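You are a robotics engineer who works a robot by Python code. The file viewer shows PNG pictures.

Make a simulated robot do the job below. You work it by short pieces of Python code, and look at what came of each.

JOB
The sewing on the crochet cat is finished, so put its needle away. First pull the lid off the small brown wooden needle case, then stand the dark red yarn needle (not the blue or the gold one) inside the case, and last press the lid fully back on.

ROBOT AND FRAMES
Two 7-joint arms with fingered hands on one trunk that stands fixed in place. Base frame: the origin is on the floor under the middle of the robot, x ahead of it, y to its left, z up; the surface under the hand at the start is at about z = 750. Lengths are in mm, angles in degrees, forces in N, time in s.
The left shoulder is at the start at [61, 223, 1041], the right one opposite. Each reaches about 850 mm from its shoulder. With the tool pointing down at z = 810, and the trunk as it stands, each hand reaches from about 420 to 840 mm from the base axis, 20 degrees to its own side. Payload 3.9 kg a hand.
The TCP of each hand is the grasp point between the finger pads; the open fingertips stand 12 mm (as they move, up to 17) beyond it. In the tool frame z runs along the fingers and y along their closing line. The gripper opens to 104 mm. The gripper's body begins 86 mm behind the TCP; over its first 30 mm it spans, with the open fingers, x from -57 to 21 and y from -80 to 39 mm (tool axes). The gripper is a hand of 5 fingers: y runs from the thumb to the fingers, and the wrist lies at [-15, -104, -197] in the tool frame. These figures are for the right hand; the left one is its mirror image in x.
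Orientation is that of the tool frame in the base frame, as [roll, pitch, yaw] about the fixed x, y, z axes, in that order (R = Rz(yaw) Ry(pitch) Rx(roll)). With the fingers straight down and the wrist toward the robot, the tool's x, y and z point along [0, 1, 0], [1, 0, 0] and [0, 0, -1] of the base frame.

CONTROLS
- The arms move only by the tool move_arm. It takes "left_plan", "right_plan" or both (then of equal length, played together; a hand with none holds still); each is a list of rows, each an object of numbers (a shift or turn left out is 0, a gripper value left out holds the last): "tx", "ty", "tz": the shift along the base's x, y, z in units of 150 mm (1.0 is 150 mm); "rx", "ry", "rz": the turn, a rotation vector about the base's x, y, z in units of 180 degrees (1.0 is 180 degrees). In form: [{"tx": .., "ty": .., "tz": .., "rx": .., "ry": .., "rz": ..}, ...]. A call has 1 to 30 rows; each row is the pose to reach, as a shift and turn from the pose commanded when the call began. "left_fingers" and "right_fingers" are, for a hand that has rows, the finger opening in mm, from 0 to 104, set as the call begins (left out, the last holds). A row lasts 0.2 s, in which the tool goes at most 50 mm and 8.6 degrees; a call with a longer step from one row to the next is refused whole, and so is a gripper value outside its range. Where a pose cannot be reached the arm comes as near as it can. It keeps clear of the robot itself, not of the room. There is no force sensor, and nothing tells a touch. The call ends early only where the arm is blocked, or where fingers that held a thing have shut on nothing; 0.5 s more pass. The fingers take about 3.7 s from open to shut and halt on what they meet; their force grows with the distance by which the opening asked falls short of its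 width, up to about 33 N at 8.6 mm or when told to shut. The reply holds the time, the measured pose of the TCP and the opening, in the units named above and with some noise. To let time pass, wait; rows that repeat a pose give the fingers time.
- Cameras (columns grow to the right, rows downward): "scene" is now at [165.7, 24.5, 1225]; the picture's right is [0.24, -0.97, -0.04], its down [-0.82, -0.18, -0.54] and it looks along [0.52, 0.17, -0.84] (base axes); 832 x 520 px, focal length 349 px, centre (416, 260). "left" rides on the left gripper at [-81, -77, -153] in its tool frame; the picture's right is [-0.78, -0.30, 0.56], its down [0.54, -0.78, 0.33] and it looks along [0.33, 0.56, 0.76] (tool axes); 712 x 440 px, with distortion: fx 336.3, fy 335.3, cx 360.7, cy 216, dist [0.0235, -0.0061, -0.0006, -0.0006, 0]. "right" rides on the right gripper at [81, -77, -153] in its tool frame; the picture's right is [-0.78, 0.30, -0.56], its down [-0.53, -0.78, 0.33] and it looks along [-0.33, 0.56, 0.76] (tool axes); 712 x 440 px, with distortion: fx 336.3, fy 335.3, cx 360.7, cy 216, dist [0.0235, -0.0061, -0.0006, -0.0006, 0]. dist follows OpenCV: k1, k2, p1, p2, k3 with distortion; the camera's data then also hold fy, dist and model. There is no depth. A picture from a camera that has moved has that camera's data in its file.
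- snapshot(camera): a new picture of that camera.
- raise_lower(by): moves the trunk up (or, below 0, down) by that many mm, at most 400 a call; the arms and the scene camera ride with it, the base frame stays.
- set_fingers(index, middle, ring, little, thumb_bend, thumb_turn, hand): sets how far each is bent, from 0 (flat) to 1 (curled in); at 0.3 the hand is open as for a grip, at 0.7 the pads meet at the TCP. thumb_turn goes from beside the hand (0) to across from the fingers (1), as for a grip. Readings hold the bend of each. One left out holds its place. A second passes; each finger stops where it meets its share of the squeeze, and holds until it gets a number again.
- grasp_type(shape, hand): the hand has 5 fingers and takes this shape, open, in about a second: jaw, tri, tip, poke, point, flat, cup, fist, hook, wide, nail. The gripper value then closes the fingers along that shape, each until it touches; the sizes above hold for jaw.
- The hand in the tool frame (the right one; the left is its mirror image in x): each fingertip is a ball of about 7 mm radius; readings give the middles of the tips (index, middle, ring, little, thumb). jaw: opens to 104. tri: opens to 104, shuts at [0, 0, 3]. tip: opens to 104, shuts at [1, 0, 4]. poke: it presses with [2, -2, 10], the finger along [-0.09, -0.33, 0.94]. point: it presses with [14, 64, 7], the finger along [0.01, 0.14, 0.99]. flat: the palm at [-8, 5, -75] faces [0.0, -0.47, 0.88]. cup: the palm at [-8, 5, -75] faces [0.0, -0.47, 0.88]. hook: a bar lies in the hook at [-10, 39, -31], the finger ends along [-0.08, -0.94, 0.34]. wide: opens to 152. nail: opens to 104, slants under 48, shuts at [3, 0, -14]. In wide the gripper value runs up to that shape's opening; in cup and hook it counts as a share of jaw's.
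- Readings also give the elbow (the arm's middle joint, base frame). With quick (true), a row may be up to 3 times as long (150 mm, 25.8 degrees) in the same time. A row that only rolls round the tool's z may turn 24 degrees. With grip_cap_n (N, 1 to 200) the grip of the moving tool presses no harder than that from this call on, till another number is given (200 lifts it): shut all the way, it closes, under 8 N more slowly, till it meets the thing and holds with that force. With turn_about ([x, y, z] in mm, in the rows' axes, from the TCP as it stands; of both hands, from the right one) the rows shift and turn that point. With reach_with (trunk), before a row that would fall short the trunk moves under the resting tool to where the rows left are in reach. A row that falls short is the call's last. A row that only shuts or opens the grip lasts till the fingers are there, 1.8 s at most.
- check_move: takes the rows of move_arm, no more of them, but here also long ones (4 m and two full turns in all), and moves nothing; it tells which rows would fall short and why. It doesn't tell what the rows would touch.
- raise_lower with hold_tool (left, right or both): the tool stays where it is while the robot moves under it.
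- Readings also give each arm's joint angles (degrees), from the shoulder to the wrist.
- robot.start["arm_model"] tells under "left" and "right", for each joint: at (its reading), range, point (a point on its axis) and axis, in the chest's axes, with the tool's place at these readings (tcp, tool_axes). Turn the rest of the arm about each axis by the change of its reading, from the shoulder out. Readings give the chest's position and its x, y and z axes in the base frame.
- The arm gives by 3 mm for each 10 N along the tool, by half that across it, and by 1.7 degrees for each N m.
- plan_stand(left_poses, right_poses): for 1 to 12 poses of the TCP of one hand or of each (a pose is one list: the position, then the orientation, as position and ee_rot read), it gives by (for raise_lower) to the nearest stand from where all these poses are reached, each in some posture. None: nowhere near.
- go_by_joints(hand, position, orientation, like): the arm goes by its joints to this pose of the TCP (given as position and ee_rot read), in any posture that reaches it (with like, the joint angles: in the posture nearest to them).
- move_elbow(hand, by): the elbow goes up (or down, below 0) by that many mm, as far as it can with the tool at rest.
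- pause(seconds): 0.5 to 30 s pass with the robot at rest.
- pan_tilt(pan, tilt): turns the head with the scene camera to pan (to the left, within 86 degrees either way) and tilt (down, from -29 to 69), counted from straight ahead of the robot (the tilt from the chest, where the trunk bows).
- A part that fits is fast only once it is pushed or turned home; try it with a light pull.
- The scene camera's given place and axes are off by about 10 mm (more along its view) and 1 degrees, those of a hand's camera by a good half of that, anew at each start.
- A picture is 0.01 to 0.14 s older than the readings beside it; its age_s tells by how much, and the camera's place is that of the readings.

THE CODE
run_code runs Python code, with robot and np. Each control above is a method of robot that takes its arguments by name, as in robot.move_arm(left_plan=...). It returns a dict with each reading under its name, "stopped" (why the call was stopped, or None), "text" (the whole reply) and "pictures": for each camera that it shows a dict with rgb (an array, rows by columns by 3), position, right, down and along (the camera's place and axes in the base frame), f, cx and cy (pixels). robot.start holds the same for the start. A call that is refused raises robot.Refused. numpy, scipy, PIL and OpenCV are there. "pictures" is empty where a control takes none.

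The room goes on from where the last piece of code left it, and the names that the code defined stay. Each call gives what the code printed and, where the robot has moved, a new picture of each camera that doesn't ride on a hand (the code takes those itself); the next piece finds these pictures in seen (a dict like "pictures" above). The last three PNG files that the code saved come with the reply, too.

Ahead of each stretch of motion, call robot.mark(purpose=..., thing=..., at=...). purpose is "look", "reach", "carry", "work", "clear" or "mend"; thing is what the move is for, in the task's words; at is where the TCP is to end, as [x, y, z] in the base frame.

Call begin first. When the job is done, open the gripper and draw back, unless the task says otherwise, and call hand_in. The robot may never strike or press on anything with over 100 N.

Request:
begin()

```text
The code runs in /workdir/runs/start0.
t: 0.0
left_position: [411.2, 418.8, 1042.5]
left_ee_rot: [-179.9, 0.1, 90.0]
left_width: 103.6
left_shape: jaw
left_bend: [0.3, 0.3, 0.3, 0.3, 0.3, 0.97]
left_fingertips: [[-6.1, 58.2, 3.2], [10.8, 59.1, 4.3], [28.3, 59.3, -0.2], [43.9, 56.4, -18.7], [-0.2, -58.9, 3.0]]
left_joint angles: [67.2, 76.9, -8.4, 113.8, 83.2, -105.7, 26.0]
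left_elbow: [136.7, 543.4, 1016.2]
right_position: [611.6, -54.7, 1052.2]
right_ee_rot: [-179.9, 0.1, 90.2]
right_width: 103.7
right_shape: jaw
right_bend: [0.3, 0.3, 0.3, 0.3, 0.3, 0.97]
right_fingertips: [[6.2, 57.8, 3.0], [-11.7, 59.4, 3.7], [-28.1, 59.4, -0.1], [-43.3, 56.5, -19.1], [0.3, -59.5, 2.3]]
right_joint angles: [113.5, 18.2, -70.6, 78.5, -114.6, 95.9, -124.9]
right_elbow: [368.7, -307.3, 1119.7]
trunk travel left (down, up): [-166.0, 225.0]
chest position: [25.1, 1.9, 1047.2]
chest axes: [[0.9834, 0.0001, -0.1813], [-0.0004, 1.0, -0.0017], [0.1813, 0.0017, 0.9834]]
head pan, tilt: [14.4, 47.0]
at 0 s; pictures: scene
```

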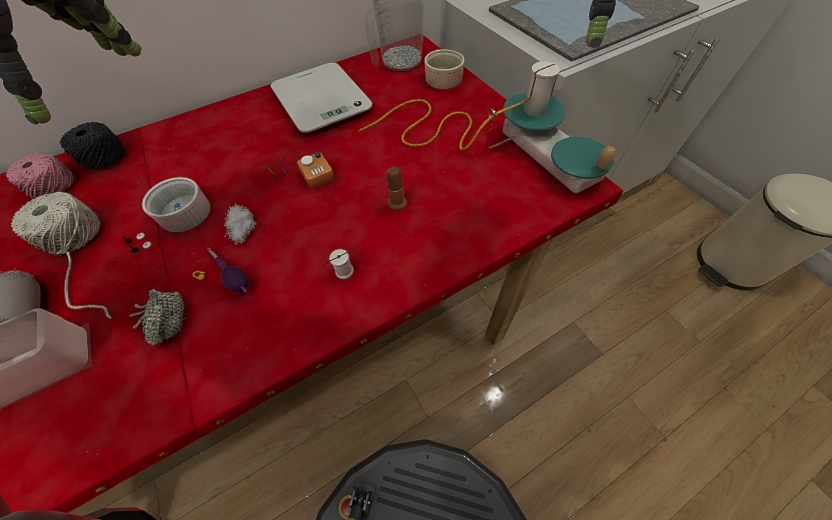

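```python
from PIL import Image
import cv2, json
def save(p,name,box=None,s=1):
    im=Image.fromarray(p['rgb'] if isinstance(p,dict) else p)
    if box: im=im.crop(box)
    if s!=1: im=im.resize((int(im.width*s),int(im.height*s)),Image.LANCZOS)
    im.save(name)
st=robot.start
print(st.keys())
sc=st['pictures']['scene']
print({k:v for k,v in sc.items() if k!='rgb'})
save(sc,'a.png',(100,120,460,360),4)
L=robot.snapshot(camera='left');R=robot.snapshot(camera='right')
print(L['text'])
save(L['pictures']['left'],'l.png',s=2);save(R['pictures']['right'],'r.png',s=2)
print({k:v for k,v in L['pictures']['left'].items() if k!='rgb'})
print(st['arm_model'])
```

```text
dict_keys(['stopped', 'text', 't', 'left_position', 'left_ee_rot', 'left_width', 'left_shape', 'left_bend', 'left_fingertips', 'left_joint angles', 'left_elbow', 'right_position', 'right_ee_rot', 'right_width', 'right_shape', 'right_bend', 'right_fingertips', 'right_joint angles', 'right_elbow', 'trunk travel left (down, up)', 'chest position', 'chest axes', 'head pan, tilt', 'pictures', 'arm_model'])
{'position': array([ 165.7,   24.5, 1225. ]), 'right': array([ 0.2447, -0.9686, -0.0434]), 'down': array([-0.8198, -0.1828, -0.5427]), 'along': array([ 0.5177,  0.1684, -0.8388]), 'f': 349.0, 'cx': 416.0, 'cy': 260.0, 'age_s': 0.024}
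taken
{'position': array([ 336.4,  336.6, 1195.7]), 'right': array([-0.296 , -0.7762, -0.5566]), 'down': array([-0.7771,  0.5345, -0.3321]), 'along': array([ 0.5553,  0.3343, -0.7615]), 'f': 336.3, 'cx': 360.7, 'cy': 216.0, 'fy': 335.3, 'dist': array([ 0.0235, -0.0061, -0.0006, -0.0006,  0.    ]), 'model': 'radial', 'age_s': 0.045}
{'left': {'at': [67.16, 76.94, -8.4, 113.76, 83.17, -105.66, 26.03], 'range': [[-66.0, 170.0], [-23.0, 147.0], [-147.0, 147.0], [2.0, 144.0], [-164.0, 164.0], [-115.0, 115.0], [-172.0, 172.0]], 'point': [[37.9, 151.8, 0.6], [37.9, 221.3, 0.7], [58.4, 317.0, -7.7], [116.4, 539.8, -10.2], [161.7, 516.3, 74.4], [241.0, 429.1, 242.9], [281.6, 429.3, 205.7]], 'axis': [[0.0003, -1.0, -0.0017], [0.3864, -0.0014, 0.9223], [-0.2082, -0.9743, 0.0857], [0.8325, -0.2225, -0.5074], [-0.386, 0.424, -0.8193], [-0.2957, -0.8981, -0.3255], [-0.7372, -0.0022, 0.6757]], 'slides': [False, False, False, False, False, False, False], 'tcp': [379.7, 414.6, 67.9], 'tool_axes': [[-0.0009, 1.0, 0.0022], [0.9833, 0.0005, 0.1821], [0.1821, 0.0023, -0.9833]]}, 'right': {'at': [113.45, 18.2, -70.59, 78.46, -114.57, 95.91, -124.94], 'range': [[-66.0, 170.0], [-23.0, 147.0], [-147.0, 147.0], [2.0, 144.0], [-164.0, 164.0], [-115.0, 115.0], [-172.0, 172.0]], 'point': [[38.0, -155.3, 0.1], [38.0, -224.8, 0.0], [123.6, -255.5, 37.3], [326.1, -309.3, 132.7], [372.4, -240.2, 186.0], [435.8, -72.7, 286.9], [476.4, -72.6, 249.8]], 'axis': [[0.0003, -1.0, -0.0017], [0.3997, 0.0017, -0.9166], [0.8709, -0.3126, 0.3792], [-0.472, -0.3172, 0.8225], [0.3084, 0.8147, 0.4911], [-0.5549, 0.5734, -0.6028], [0.7368, 0.0022, -0.6761]], 'slides': [False, False, False, False, False, False, False], 'tcp': [574.3, -57.2, 112.0], 'tool_axes': [[-0.001, 1.0, 0.0022], [0.9834, 0.0006, 0.1815], [0.1815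, 0.0023, -0.9834]]}}
at 0 s; pictures: a.png, l.png, r.png
```

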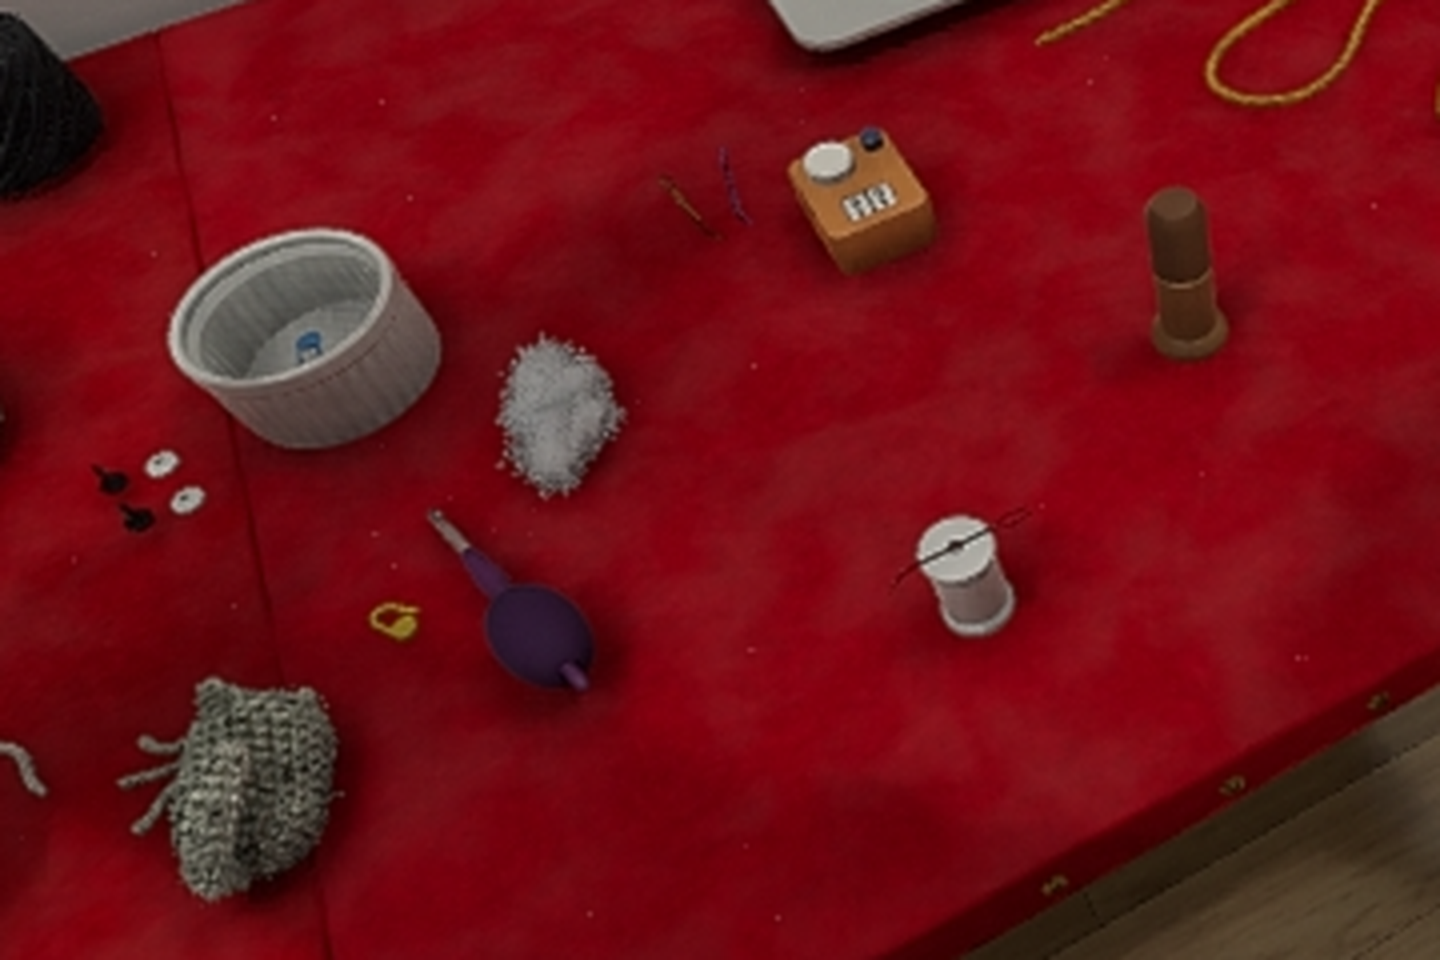

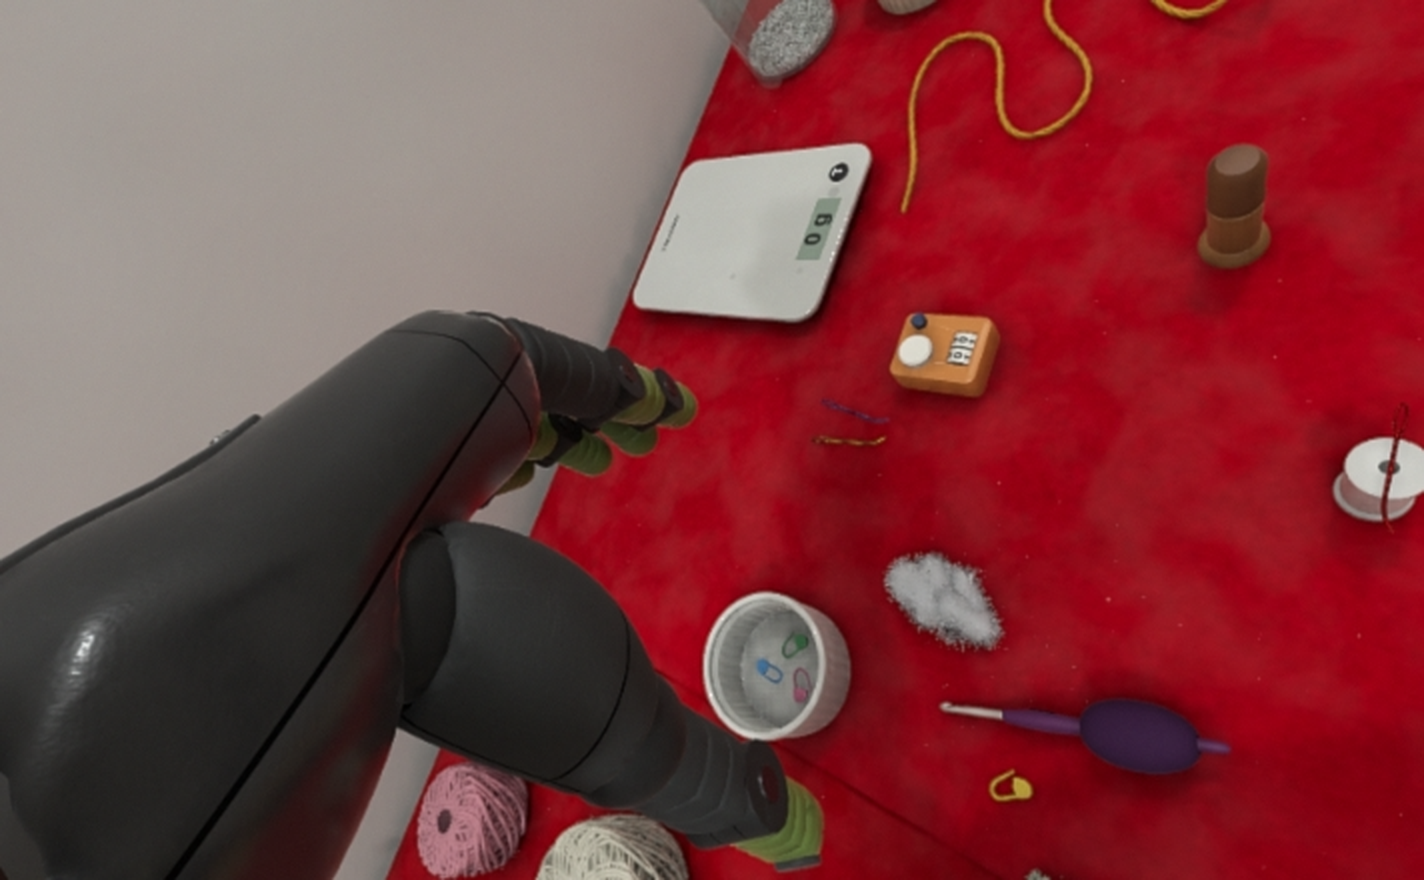

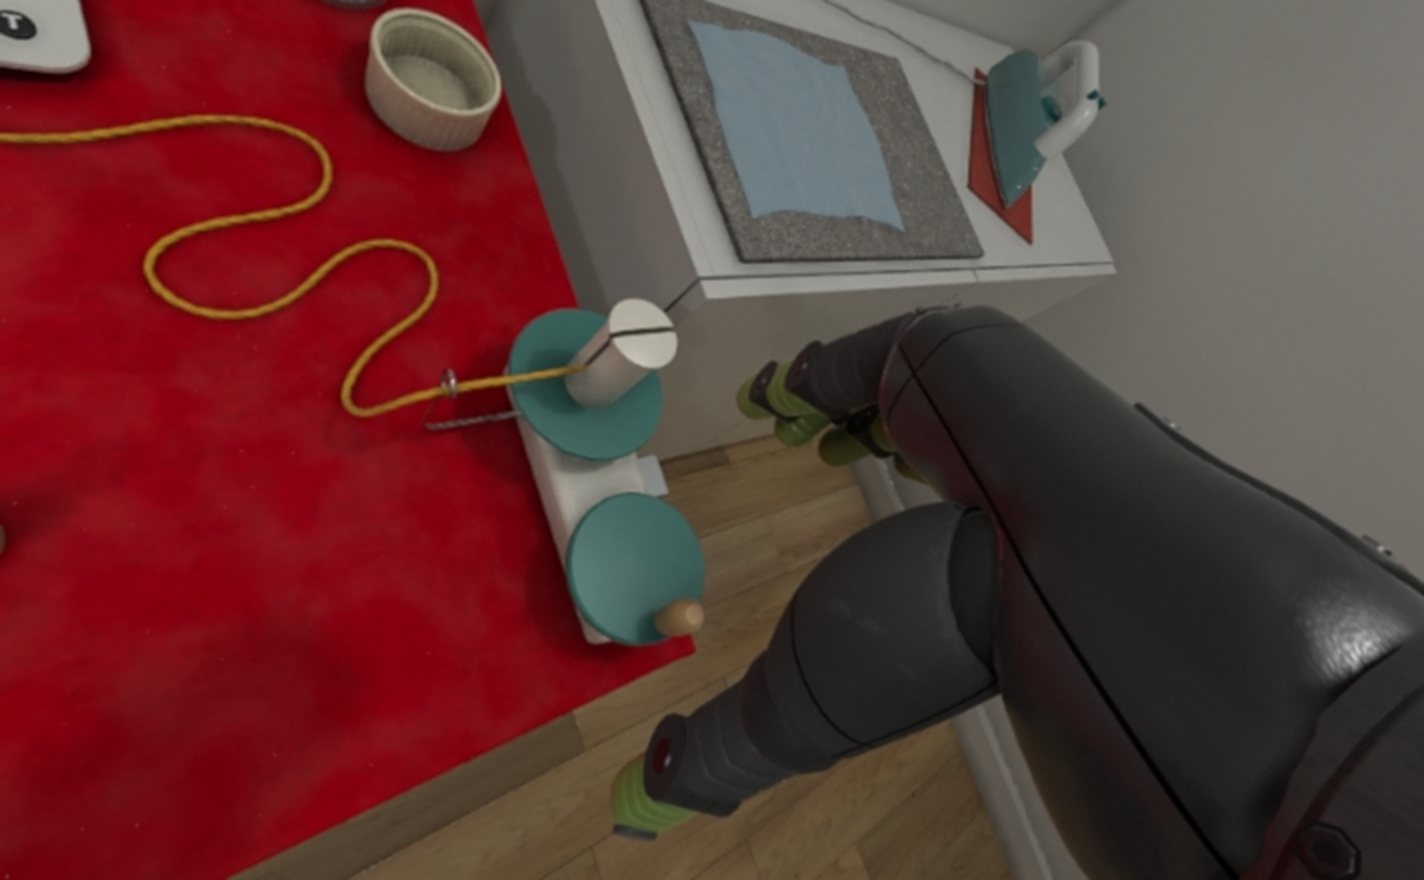

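```python
from scipy.spatial.transform import Rotation as Rot
np.set_printoptions(precision=2,suppress=True)
l0=L['pictures']['left']; r0=R['pictures']['right']
def Kd(p):
    K=np.array([[p['f'],0,p['cx']],[0,p.get('fy',p['f']),p['cy']],[0,0,1.]])
    return K,np.array(p.get('dist',np.zeros(5)),float)
def Rc(p): return np.array([p['right'],p['down'],p['along']],float).T
def ray(p,uv):
    K,d=Kd(p)
    x=cv2.undistortPoints(np.array([[uv]],float),K,d)[0,0]
    v=Rc(p)@np.array([x[0],x[1],1]); return np.array(p['position'],float),v/np.linalg.norm(v)
def onz(p,uv,z):
    o,v=ray(p,uv); return o+v*(z-o[2])/v[2]
def proj(p,X):
    K,d=Kd(p); X=np.atleast_2d(np.array(X,float))
    c=(X-p['position'])@Rc(p)
    return cv2.projectPoints(c,np.zeros(3),np.zeros(3),K,d)[0][:,0].squeeze()
def tri(*obs):
    A=np.zeros((3,3));b=np.zeros(3);rs=[]
    for p,uv in obs:
        o,v=ray(p,uv);M=np.eye(3)-np.outer(v,v);A+=M;b+=M@o;rs.append((o,M))
    X=np.linalg.solve(A,b)
    return X,[round(np.linalg.norm(M@(X-o)),1) for o,M in rs]
from PIL import ImageDraw
def crop(p,c,w,h=None,s=12,grid=10,gain=1.0):
    h=h or w
    x0,y0=int(c[0]-w//2),int(c[1]-h//2)
    a=p['rgb'] if isinstance(p,dict) else p
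    if gain!=1: a=(255*(a/255.)**(1/gain)).clip(0,255)
    im=Image.fromarray(a.astype(np.uint8)).crop((x0,y0,x0+w,y0+h)).resize((w*s,h*s),Image.BICUBIC)
    d=ImageDraw.Draw(im)
    for x in range((x0//grid+1)*grid,x0+w,grid):
        X=(x-x0+.5)*s; d.line([(X,0),(X,8)],fill='cyan'); d.text((X+2,8),str(x),fill='cyan')
        for y in range((y0//grid+1)*grid,y0+h,grid):
            Y=(y-y0+.5)*s; d.rectangle([X-1,Y-1,X,Y],fill='cyan')
    for y in range((y0//grid+1)*grid,y0+h,grid):
        Y=(y-y0+.5)*s; d.line([(0,Y),(8,Y)],fill='cyan'); d.text((10,Y-5),str(y),fill='cyan')
    im.info['geo']=(x0,y0,s)
    return im
def row(ims,name):
    W=sum(i.width for i in ims);H=max(i.height for i in ims)
    o=Image.new('RGB',(W,H));x=0
    for i in ims:o.paste(i,(x,0));x+=i.width
    o.save(name)
def avg(cam,n=6):
    ps=[robot.snapshot(camera=cam)['pictures'][cam] for _ in range(n)]
    p=dict(ps[-1]); p['rgb']=np.mean([q['rgb'].astype(float) for q in ps],0).round().astype(np.uint8)
    for k in ('position','right','down','along'): p[k]=np.mean([q[k] for q in ps],0)
    return p
sc=avg('scene');l0=avg('left');r0=avg('right')
print(robot.snapshot(camera='scene').keys())
row([crop(sc,(396,188),60,gain=1.4),crop(l0,(617,103),70,gain=1.4)],'a.png')
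row([crop(sc,(341,262),60,gain=1.2),crop(l0,(685,235),60,80,gain=1.2)],'b.png')
```

```text
dict_keys(['stopped', 'text', 'taken', 'pictures'])
at 0 s; pictures: a.png, b.png
```

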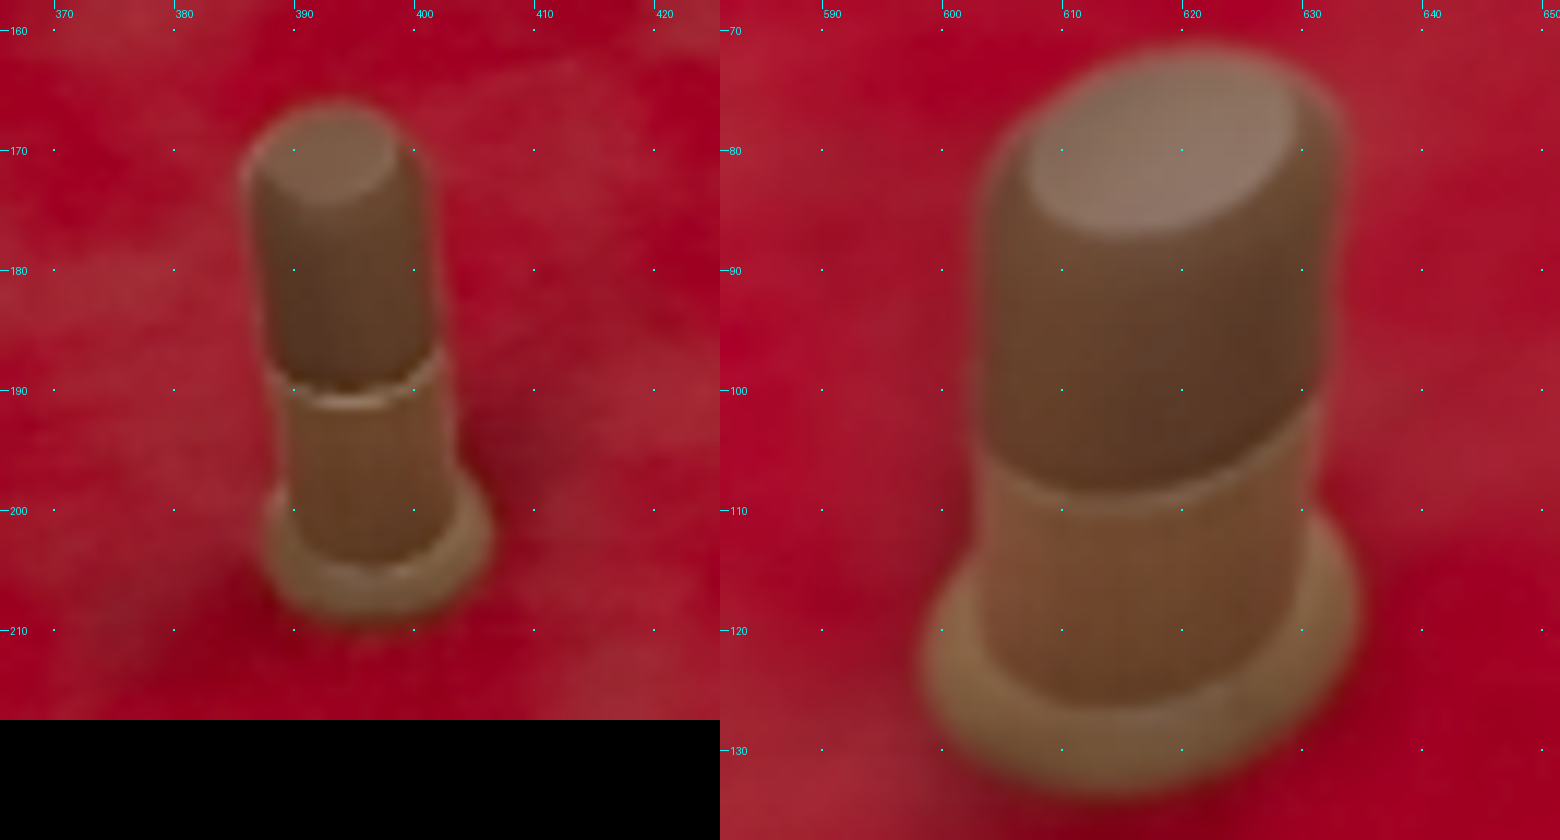

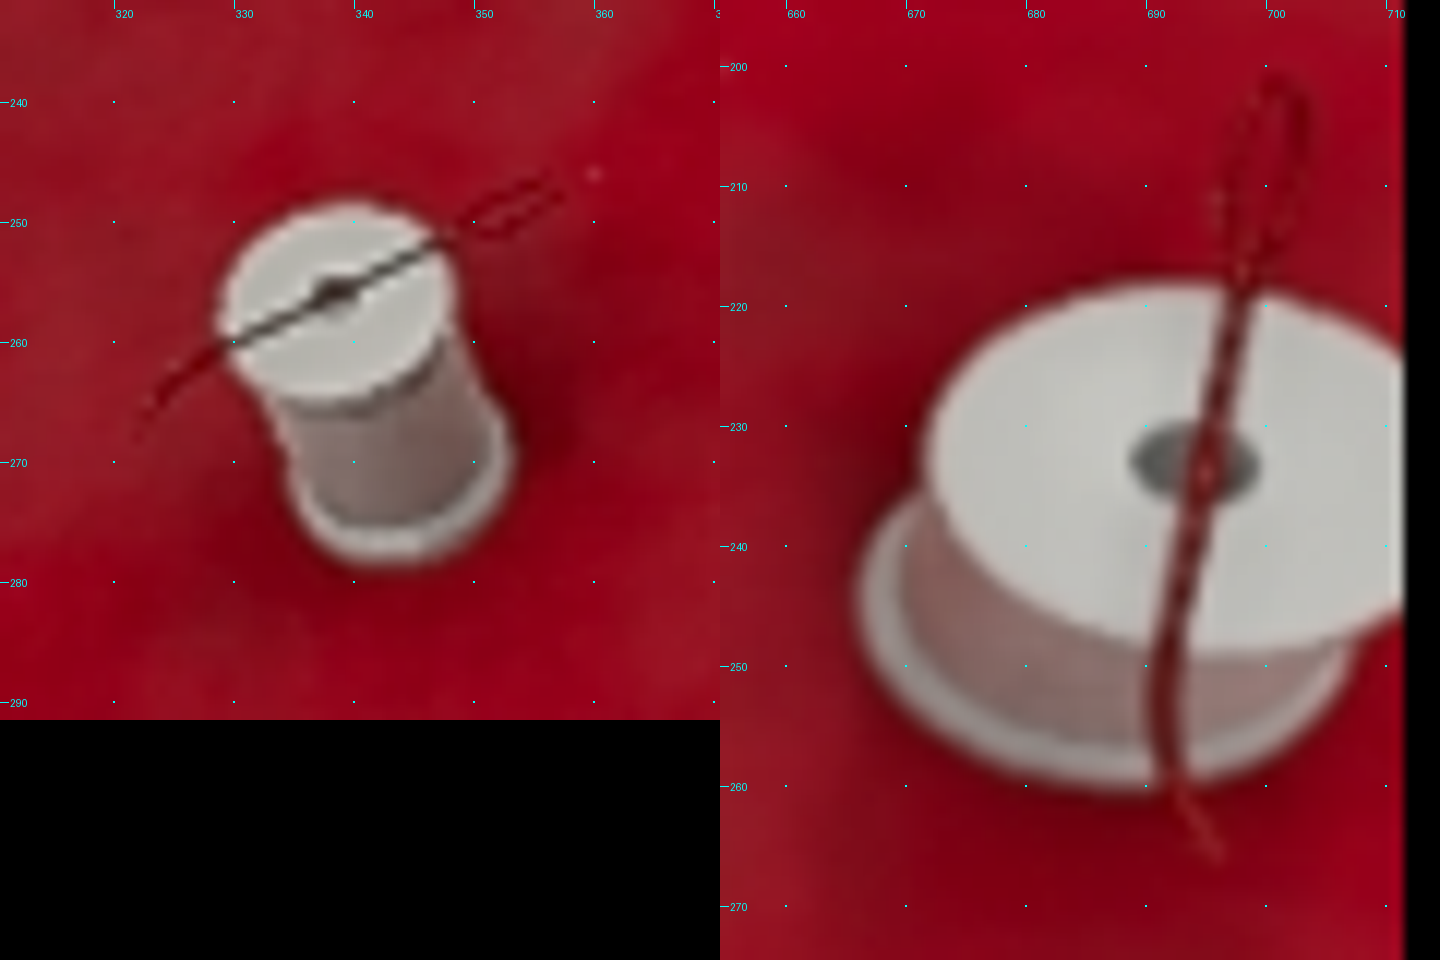

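```python
print('lid top',tri((sc,(392.8,170.3)),(l0,(618.2,79.3))))
print('base',tri((sc,(397,202)),(l0,(616.5,120.5))))
print('spool top',tri((sc,(338.5,256)),(l0,(694,233))))
print('eye',tri((sc,(357,246.7)),(l0,(701.5,201))))
print('tip',tri((sc,(322,268)),(l0,(696,266))))
save(sc,'a.png',(230,20,630,260),4)
```

```text
lid top (array([554.86, 178.33, 842.48]), [np.float64(1.5), np.float64(1.5)])
base (array([554.8 , 178.58, 769.  ]), [np.float64(1.9), np.float64(1.9)])
spool top (array([403.83, 219.91, 808.64]), [np.float64(1.0), np.float64(1.0)])
eye (array([424.53, 198.58, 809.6 ]), [np.float64(1.2), np.float64(1.2)])
tip (array([380.16, 236.23, 807.46]), [np.float64(0.9), np.float64(0.9)])
at 0 s; pictures: a.png
```

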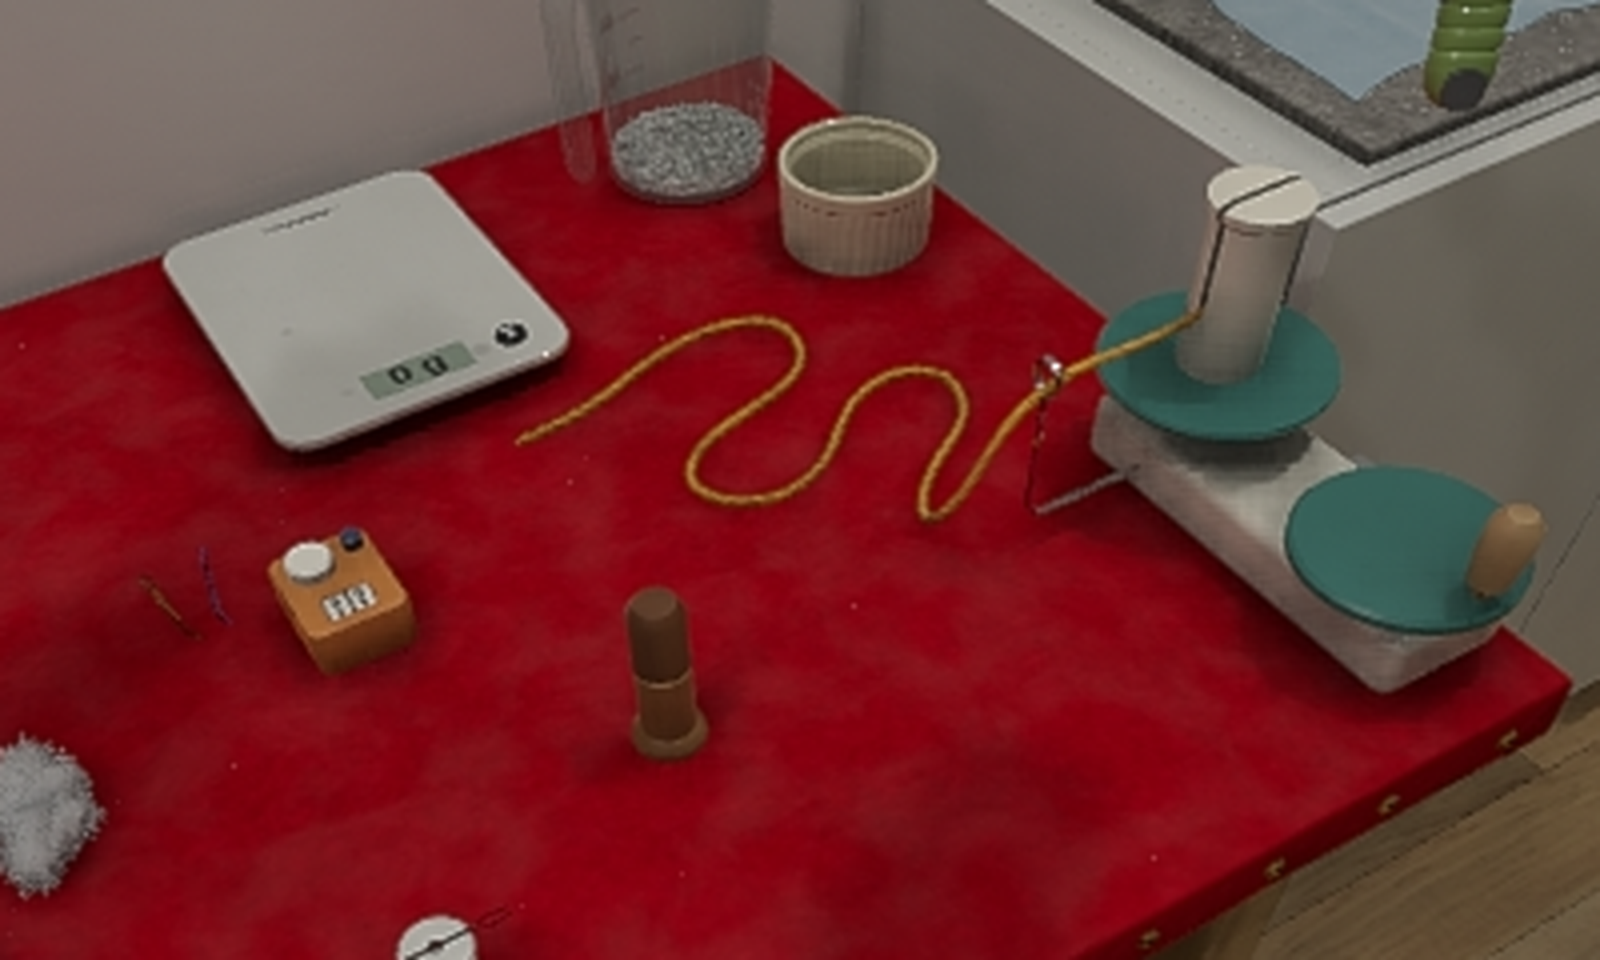

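```python
from scipy.optimize import least_squares
AM=st['arm_model']
state=dict(st)
def upd(r):
    for k,v in r.items():
        if k not in('pictures',): state[k]=v
    return r
def Rof(e): return Rot.from_euler('xyz',e,degrees=True).as_matrix()
def eul(Rm): return Rot.from_matrix(Rm).as_euler('xyz',degrees=True)
def fk(hand,q,s=None):
    s=s or state
    m=AM[hand];Rm=np.eye(3);t=np.zeros(3);pts=[]
    for i in range(7):
        a=np.array(m['axis'][i]);a=a/np.linalg.norm(a);p=np.array(m['point'][i])
        pts.append(Rm@p+t)
        Ri=Rot.from_rotvec(a*np.radians(q[i]-m['at'][i])).as_matrix()
        t=Rm@(p-Ri@p)+t;Rm=Rm@Ri
    C=np.array(s['chest axes']).T;c=np.array(s['chest position'])
    return C@(Rm@np.array(m['tcp'])+t)+c, C@Rm@np.array(m['tool_axes']).T,[C@p+c for p in pts]
def ik(hand,P,Rm,q0):
    rg=np.array(AM[hand]['range']);q0=np.clip(q0,rg[:,0]+1.1,rg[:,1]-1.1)
    def f(q):
        p,R_,_=fk(hand,q)
        return np.r_[p-P,300*Rot.from_matrix(R_@Rm.T).as_rotvec(),0.03*(q-q0)]
    r=least_squares(f,q0,bounds=(rg[:,0]+1,rg[:,1]-1))
    return r.x,np.linalg.norm(r.fun[:6])
def side(hand,head,th):
    # tool z has horizontal heading 'head', th below horizontal; index side up; y horizontal
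    h,t=np.radians([head,th])
    z=np.array([np.cos(h)*np.cos(t),np.sin(h)*np.cos(t),-np.sin(t)])
    up=np.array([np.cos(h)*np.sin(t),np.sin(h)*np.sin(t),np.cos(t)])
    x=up if hand=='right' else -up
    return np.array([x,np.cross(z,x),z]).T
def path_ik(hand,poses,q):
    q=np.array(q,float)
    for P,Rm in poses:
        p0,R0,_=fk(hand,q);rv=Rot.from_matrix(Rm@R0.T).as_rotvec();e=0
        for a in np.linspace(0,1,7)[1:]:
            q,er=ik(hand,p0+(np.array(P)-p0)*a,Rot.from_rotvec(rv*a).as_matrix()@R0,q);e=max(e,er)
        pts=fk(hand,q)[2]
        print(hand,np.round(P),q.round(),'err',round(e,1),'elbow',pts[3].round(),'wrist',pts[5].round())
    return q
for h in (-60,-75,-90):
    path_ik('left',[((560,180,815),side('left',h,20))],st['left_joint angles'])
for h in (80,100,120):
    path_ik('right',[((560,180,778),side('right',h,50)),((425,203,797),side('right',135,45)),((560,180,850),side('right',135,135))],st['right_joint angles'])
path_ik('right',[((425,203,797),side('right',135,30)),((560,180,850),side('right',135,120)),((560,180,850),side('right',160,120)),((560,180,850),side('right',110,120))],st['right_joint angles'])
def ortho(p,z,x0=300,x1=950,y0=-200,y1=600,res=1.0):
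    xs=np.arange(x1,x0,-res);ys=np.arange(y1,y0,-res)
    X,Y=np.meshgrid(xs,ys,indexing='ij')
    P=np.stack([X,Y,np.full_like(X,z,dtype=float)],-1).reshape(-1,3)
    uv=fproj(p,P).reshape(X.shape+(2,)).astype(np.float32)
    return cv2.remap(p['rgb'],uv[...,0],uv[...,1],cv2.INTER_CUBIC),uv
def fproj(p,P):
    K,d=Kd(p);c=(np.atleast_2d(P)-p['position'])@Rc(p)
    zz=np.maximum(c[:,2],1e-3);x=np.clip(c[:,0]/zz,-2,2);y=np.clip(c[:,1]/zz,-2,2);r2=x*x+y*y
    k=1+d[0]*r2+d[1]*r2*r2
    xd=x*k+2*d[2]*x*y+d[3]*(r2+2*x*x);yd=y*k+d[2]*(r2+2*y*y)+2*d[3]*x*y
    return np.stack([K[0,0]*xd+K[0,2],K[1,1]*yd+K[1,2]],-1)
row([Image.fromarray(ortho(p,755)[0]) for p in (sc,l0,r0)],'a.png')
```

```text
left [560 180 815] [ 15.  16.   3. 117.  38. -49.  60.] err 0.0 elbow [106. 314. 728.] wrist [374. 293. 868.]
left [560 180 815] [ 20.  24.   2. 108.  64. -52.  43.] err 0.0 elbow [132. 357. 749.] wrist [410. 337. 868.]
left [560 180 815] [ 28.  29.  -1.  95.  85. -60.  25.] err 0.0 elbow [168. 380. 772.] wrist [455. 371. 868.]
right [560 180 778] [  73.    5.  -79.   88. -159.   63.  -69.] err 0.0 elbow [ 356. -230.  894.] wrist [433.  62. 919.]
right [425 203 797] [  78.   11.  -82.   89.  -95.   39. -141.] err 0.0 elbow [ 365. -265.  920.] wrist [457.  23. 926.]
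right [560 180 850] [ 110.  -20. -109.   71. -131.   76. -137.] err 0.0 elbow [ 360.  -91. 1085.] wrist [ 395.  197. 1000.]
right [560 180 778] [  73.    8.  -74.   82. -138.   47. -101.] err 0.0 elbow [ 355. -249.  894.] wrist [481.  26. 919.]
right [425 203 797] [  73.   10.  -76.   89. -100.   44. -142.] err 0.0 elbow [ 354. -260.  895.] wrist [457.  23. 926.]
right [560 180 850] [ 106.  -19. -104.   71. -137.   80. -140.] err 0.0 elbow [ 365.  -97. 1064.] wrist [ 395.  197. 1000.]
right [560 180 778] [  73.    5.  -68.   69. -107.   46. -145.] err 0.0 elbow [ 357. -234.  897.] wrist [539.   8. 919.]
right [425 203 797] [  68.    9.  -70.   89. -104.   49. -144.] err 0.0 elbow [ 344. -253.  874.] wrist [457.  23. 926.]
right [560 180 850] [ 102.  -18.  -99.   71. -142.   82. -143.] err 0.0 elbow [ 367. -101. 1045.] wrist [ 395.  197. 1000.]
right [425 203 797] [  59.    8.  -61.   83.  -91.   49. -156.] err 0.0 elbow [ 316. -249.  833.] wrist [477.   3. 883.]
right [560 180 850] [  98.  -12.  -90.   72. -137.   78. -145.] err 0.0 elbow [ 378. -133. 1029.] wrist [ 426.  167. 1028.]
right [560 180 850] [  97.   -3.  -89.   80. -130.   61. -167.] err 0.0 elbow [ 388. -187. 1025.] wrist [ 444.  111. 1028.]
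right [560 180 850] [  98.  -22.  -90.   58. -138.   91. -131.] err 9.6 elbow [ 359.  -81. 1031.] wrist [ 430.  213. 1028.]
at 0 s; pictures: none, as the robot has not moved
```

View /workdir/runs/start0/a.png

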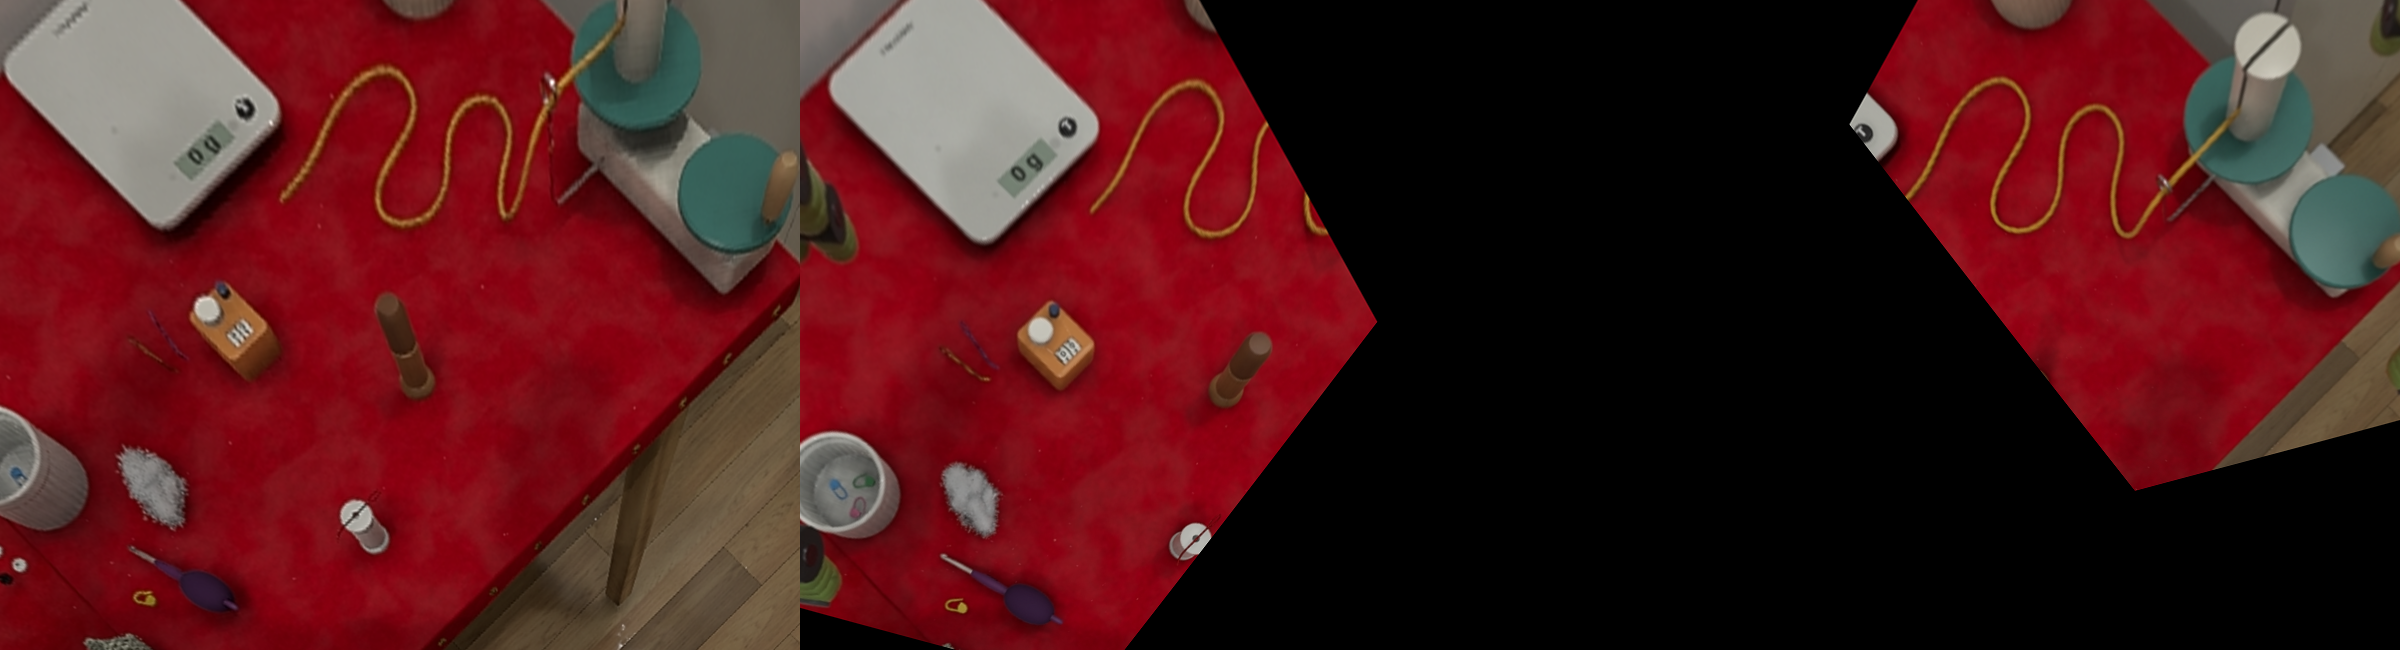

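```python
from scipy import ndimage as ndi
sc['cam']='scene';l0['cam']='left';r0['cam']='right'
cal={'scene':np.zeros(6),'left':np.zeros(6),'right':np.zeros(6),'z':758.}
def C(p,c=None):
    d=(c or cal)[p['cam']];Rm=Rc(p);U,_,Vt=np.linalg.svd(Rm);Rm=U@Vt
    q=dict(p);q['position']=np.array(p['position'])+Rm@d[:3]
    R2=Rm@Rot.from_rotvec(np.radians(d[3:])).as_matrix()
    q['right'],q['down'],q['along']=R2.T
    return q
BOX=(250,950,-150,650)
def feat(p,res=1.0):
    im,uv=ortho(C(p),cal['z'],*BOX,res=res);f=im.astype(np.float32)
    H,W=p['rgb'].shape[:2]
    m=(f[...,0]>70)&(f[...,0]>2.6*f[...,1])&(f[...,0]>2.2*f[...,2])&(uv[...,0]>2)&(uv[...,0]<W-3)&(uv[...,1]>2)&(uv[...,1]<H-3)
    m=ndi.binary_erosion(ndi.binary_closing(m,iterations=1),iterations=4)
    g=(f[...,1]+f[...,2]+0.5*f[...,0]);mf=m.astype(np.float32)
    G=lambda s:ndi.gaussian_filter(g*mf,s)/(ndi.gaussian_filter(mf,s)+1e-4)
    return ((G(1.2)-G(7))/(G(7)+1)*mf).astype(np.float32),m,uv
def match(fa,fb,S=20,h=20,step=20,thr=0.7):
    a,ma,ua=fa;b,mb,ub=fb;out=[]
    for i in range(h+S,a.shape[0]-h-S-1,step):
        for j in range(h+S,a.shape[1]-h-S-1,step):
            if ma[i-h:i+h+1,j-h:j+h+1].mean()<.92 or mb[i-h:i+h+1,j-h:j+h+1].mean()<.92: continue
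            r=cv2.matchTemplate(b[i-h-S:i+h+S+1,j-h-S:j+h+S+1],a[i-h:i+h+1,j-h:j+h+1],cv2.TM_CCOEFF_NORMED)
            y,x=np.unravel_index(r.argmax(),r.shape)
            if r[y,x]<thr or min(x,y)==0 or max(x,y)==2*S: continue
            dy=.5*(r[y-1,x]-r[y+1,x])/(r[y-1,x]-2*r[y,x]+r[y+1,x]);dx=.5*(r[y,x-1]-r[y,x+1])/(r[y,x-1]-2*r[y,x]+r[y,x+1])
            c=[[i+y-S+dy],[j+x-S+dx]]
            out.append(np.r_[ua[i,j],[ndi.map_coordinates(ub[...,k],c,order=1)[0] for k in (0,1)]])
    return np.array(out)
def rays(p,uv):
    K,d=Kd(p);x=cv2.undistortPoints(np.array(uv,float).reshape(-1,1,2),K,d)[:,0]
    v=np.c_[x,np.ones(len(x))]@Rc(p).T
    return v/np.linalg.norm(v,axis=1)[:,None]
def plane(p,uv,z):
    v=rays(p,uv);o=p['position'];return o+v*((z-o[2])/v[:,2])[:,None]
def calibrate(pics,S=20,thr=0.7,jit=(0.4,0.08)):
    global cal
    F=[feat(p) for p in pics];M=[]
    for i in range(len(pics)):
        for j in range(i):
            m=match(F[i],F[j],S=S,thr=thr)
            if len(m)>=4:M.append((i,j,m))
    print([(i,j,len(m)) for i,j,m in M])
    n=len(pics)
    def unpack(x): return {'scene':x[:6],'left':x[6:12],'right':x[12:18],'z':x[18]}
    def res(x):
        c=unpack(x);Q=[C(p,{p['cam']:c[p['cam']]+x[19+6*k:25+6*k]}) for k,p in enumerate(pics)]
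        return [(plane(Q[i],m[:,:2],c['z'])-plane(Q[j],m[:,2:],c['z']))[:,:2] for i,j,m in M]
    sig=np.r_[6,6,10,.7,.7,.7,[3.5,3.5,5,.4,.4,.4]*2,15,np.tile([jit[0]]*3+[jit[1]]*3,n)]
    mu=np.zeros(19+6*n);mu[18]=750
    x=np.r_[cal['scene'],cal['left'],cal['right'],cal['z'],np.zeros(6*n)]
    w=None
    for it in range(4):
        e=np.linalg.norm(np.vstack(res(x)),axis=1);s=max(np.median(e),.2);w=1/np.sqrt(1+(e/(1.5*s))**4)
        r=least_squares(lambda x:np.r_[(np.vstack(res(x))*w[:,None]).ravel()/0.7,(x-mu)/sig],x);x=r.x
    cal=unpack(x);sd=np.sqrt(np.diag(np.linalg.inv(r.jac.T@r.jac)))
    print('median err',np.median(np.linalg.norm(np.vstack(res(x)),axis=1)));print(cal);print('sd',sd[:19])
    return x
pics=[sc,l0,r0]
calibrate(pics,S=25);calibrate(pics,S=5)
for n_,a,b in [('lid top',(392.8,170.3),(618.2,79.3)),('base',(397,202),(616.5,120.5)),('spool',(338.5,256),(694,233)),('eye',(357,246.7),(701.5,201)),('tip',(322,268),(696,266))]:
    print(n_,tri((C(sc),a),(C(l0),b)))
```

```text
[(1, 0, 254), (2, 0, 130), (2, 1, 42)]
median err 0.1972524879931477
{'scene': array([ 5.63,  2.26,  1.58, -0.22,  0.28, -0.25]), 'left': array([ 0.33, -0.5 ,  2.91,  0.27,  0.25, -0.27]), 'right': array([-1.  , -0.8 , -4.96, -0.09, -0.05,  0.07]), 'z': np.float64(753.6944101103919)}
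sd [2.91 3.3  3.59 0.09 0.16 0.22 2.75 2.82 3.2  0.16 0.14 0.2  2.98 2.54
 3.42 0.17 0.19 0.21 6.06]
[(1, 0, 286), (2, 0, 155), (2, 1, 56)]
median err 0.161818869502988
{'scene': array([ 5.79,  2.3 ,  1.35, -0.23,  0.31, -0.26]), 'left': array([ 0.47, -0.43,  2.98,  0.29,  0.28, -0.29]), 'right': array([-0.99, -0.97, -5.13, -0.11,  0.01,  0.03]), 'z': np.float64(753.5796042509184)}
sd [2.89 3.29 3.58 0.09 0.16 0.22 2.74 2.82 3.19 0.16 0.13 0.2  2.98 2.53
 3.41 0.17 0.17 0.21 6.04]
lid top (array([562.24, 172.13, 831.92]), [np.float64(0.1), np.float64(0.1)])
base (array([562.32, 171.86, 756.71]), [np.float64(0.4), np.float64(0.4)])
spool (array([407.96, 214.27, 796.67]), [np.float64(0.3), np.float64(0.3)])
eye (array([429.06, 192.47, 798.01]), [np.float64(0.3), np.float64(0.3)])
tip (array([383.77, 230.95, 795.22]), [np.float64(0.3), np.float64(0.3)])
at 0 s; pictures: none, as the robot has not moved
```

```python
robot.mark(purpose='reach',thing='needle case and its lid',at=[562,172,778])
r=upd(robot.grasp_type(shape='tip',hand='right'))
r=upd(robot.grasp_type(shape='tri',hand='left'));print(r['text'])
l1=avg('left',2);r1=avg('right',2)
save(l1,'l.png',s=2);save(r1,'r.png',s=2)
```

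```text
t: 1.8
left_position: [411.3, 416.8, 1043.0]
left_ee_rot: [-179.9, 0.1, 89.9]
left_width: 102.0
left_shape: tri
left_bend: [0.31, 0.3, 0.92, 0.92, 0.3, 0.97]
left_fingertips: [[-8.8, 58.2, 2.6], [8.5, 58.9, 3.8], [25.4, -8.3, -50.0], [36.9, -8.4, -56.0], [-0.2, -58.9, 3.0]]
left_joint angles: [67.1, 76.9, -8.4, 113.7, 83.1, -105.6, 26.1]
left_elbow: [137.4, 540.3, 1014.0]
right_position: [612.0, -55.1, 1052.1]
right_ee_rot: [-179.8, 0.1, 90.1]
right_width: 103.9
right_shape: tip
right_bend: [0.3, 0.93, 0.95, 0.96, 0.3, 0.97]
right_fingertips: [[0.7, 58.0, 1.8], [-9.0, -2.5, -46.8], [-25.0, -7.0, -54.9], [-36.6, -8.7, -61.4], [-0.8, -60.1, 1.7]]
right_joint angles: [113.5, 18.1, -70.6, 78.3, -114.6, 95.9, -125.1]
right_elbow: [368.7, -307.3, 1119.7]
trunk travel left (down, up): [-166.0, 225.0]
chest position: [25.2, 1.9, 1047.2]
chest axes: [[0.9834, -0.0003, -0.1812], [0.0, 1.0, -0.0017], [0.1812, 0.0017, 0.9834]]
head pan, tilt: [14.4, 47.0]
at 2 s; pictures: scene, l.png, r.png
```

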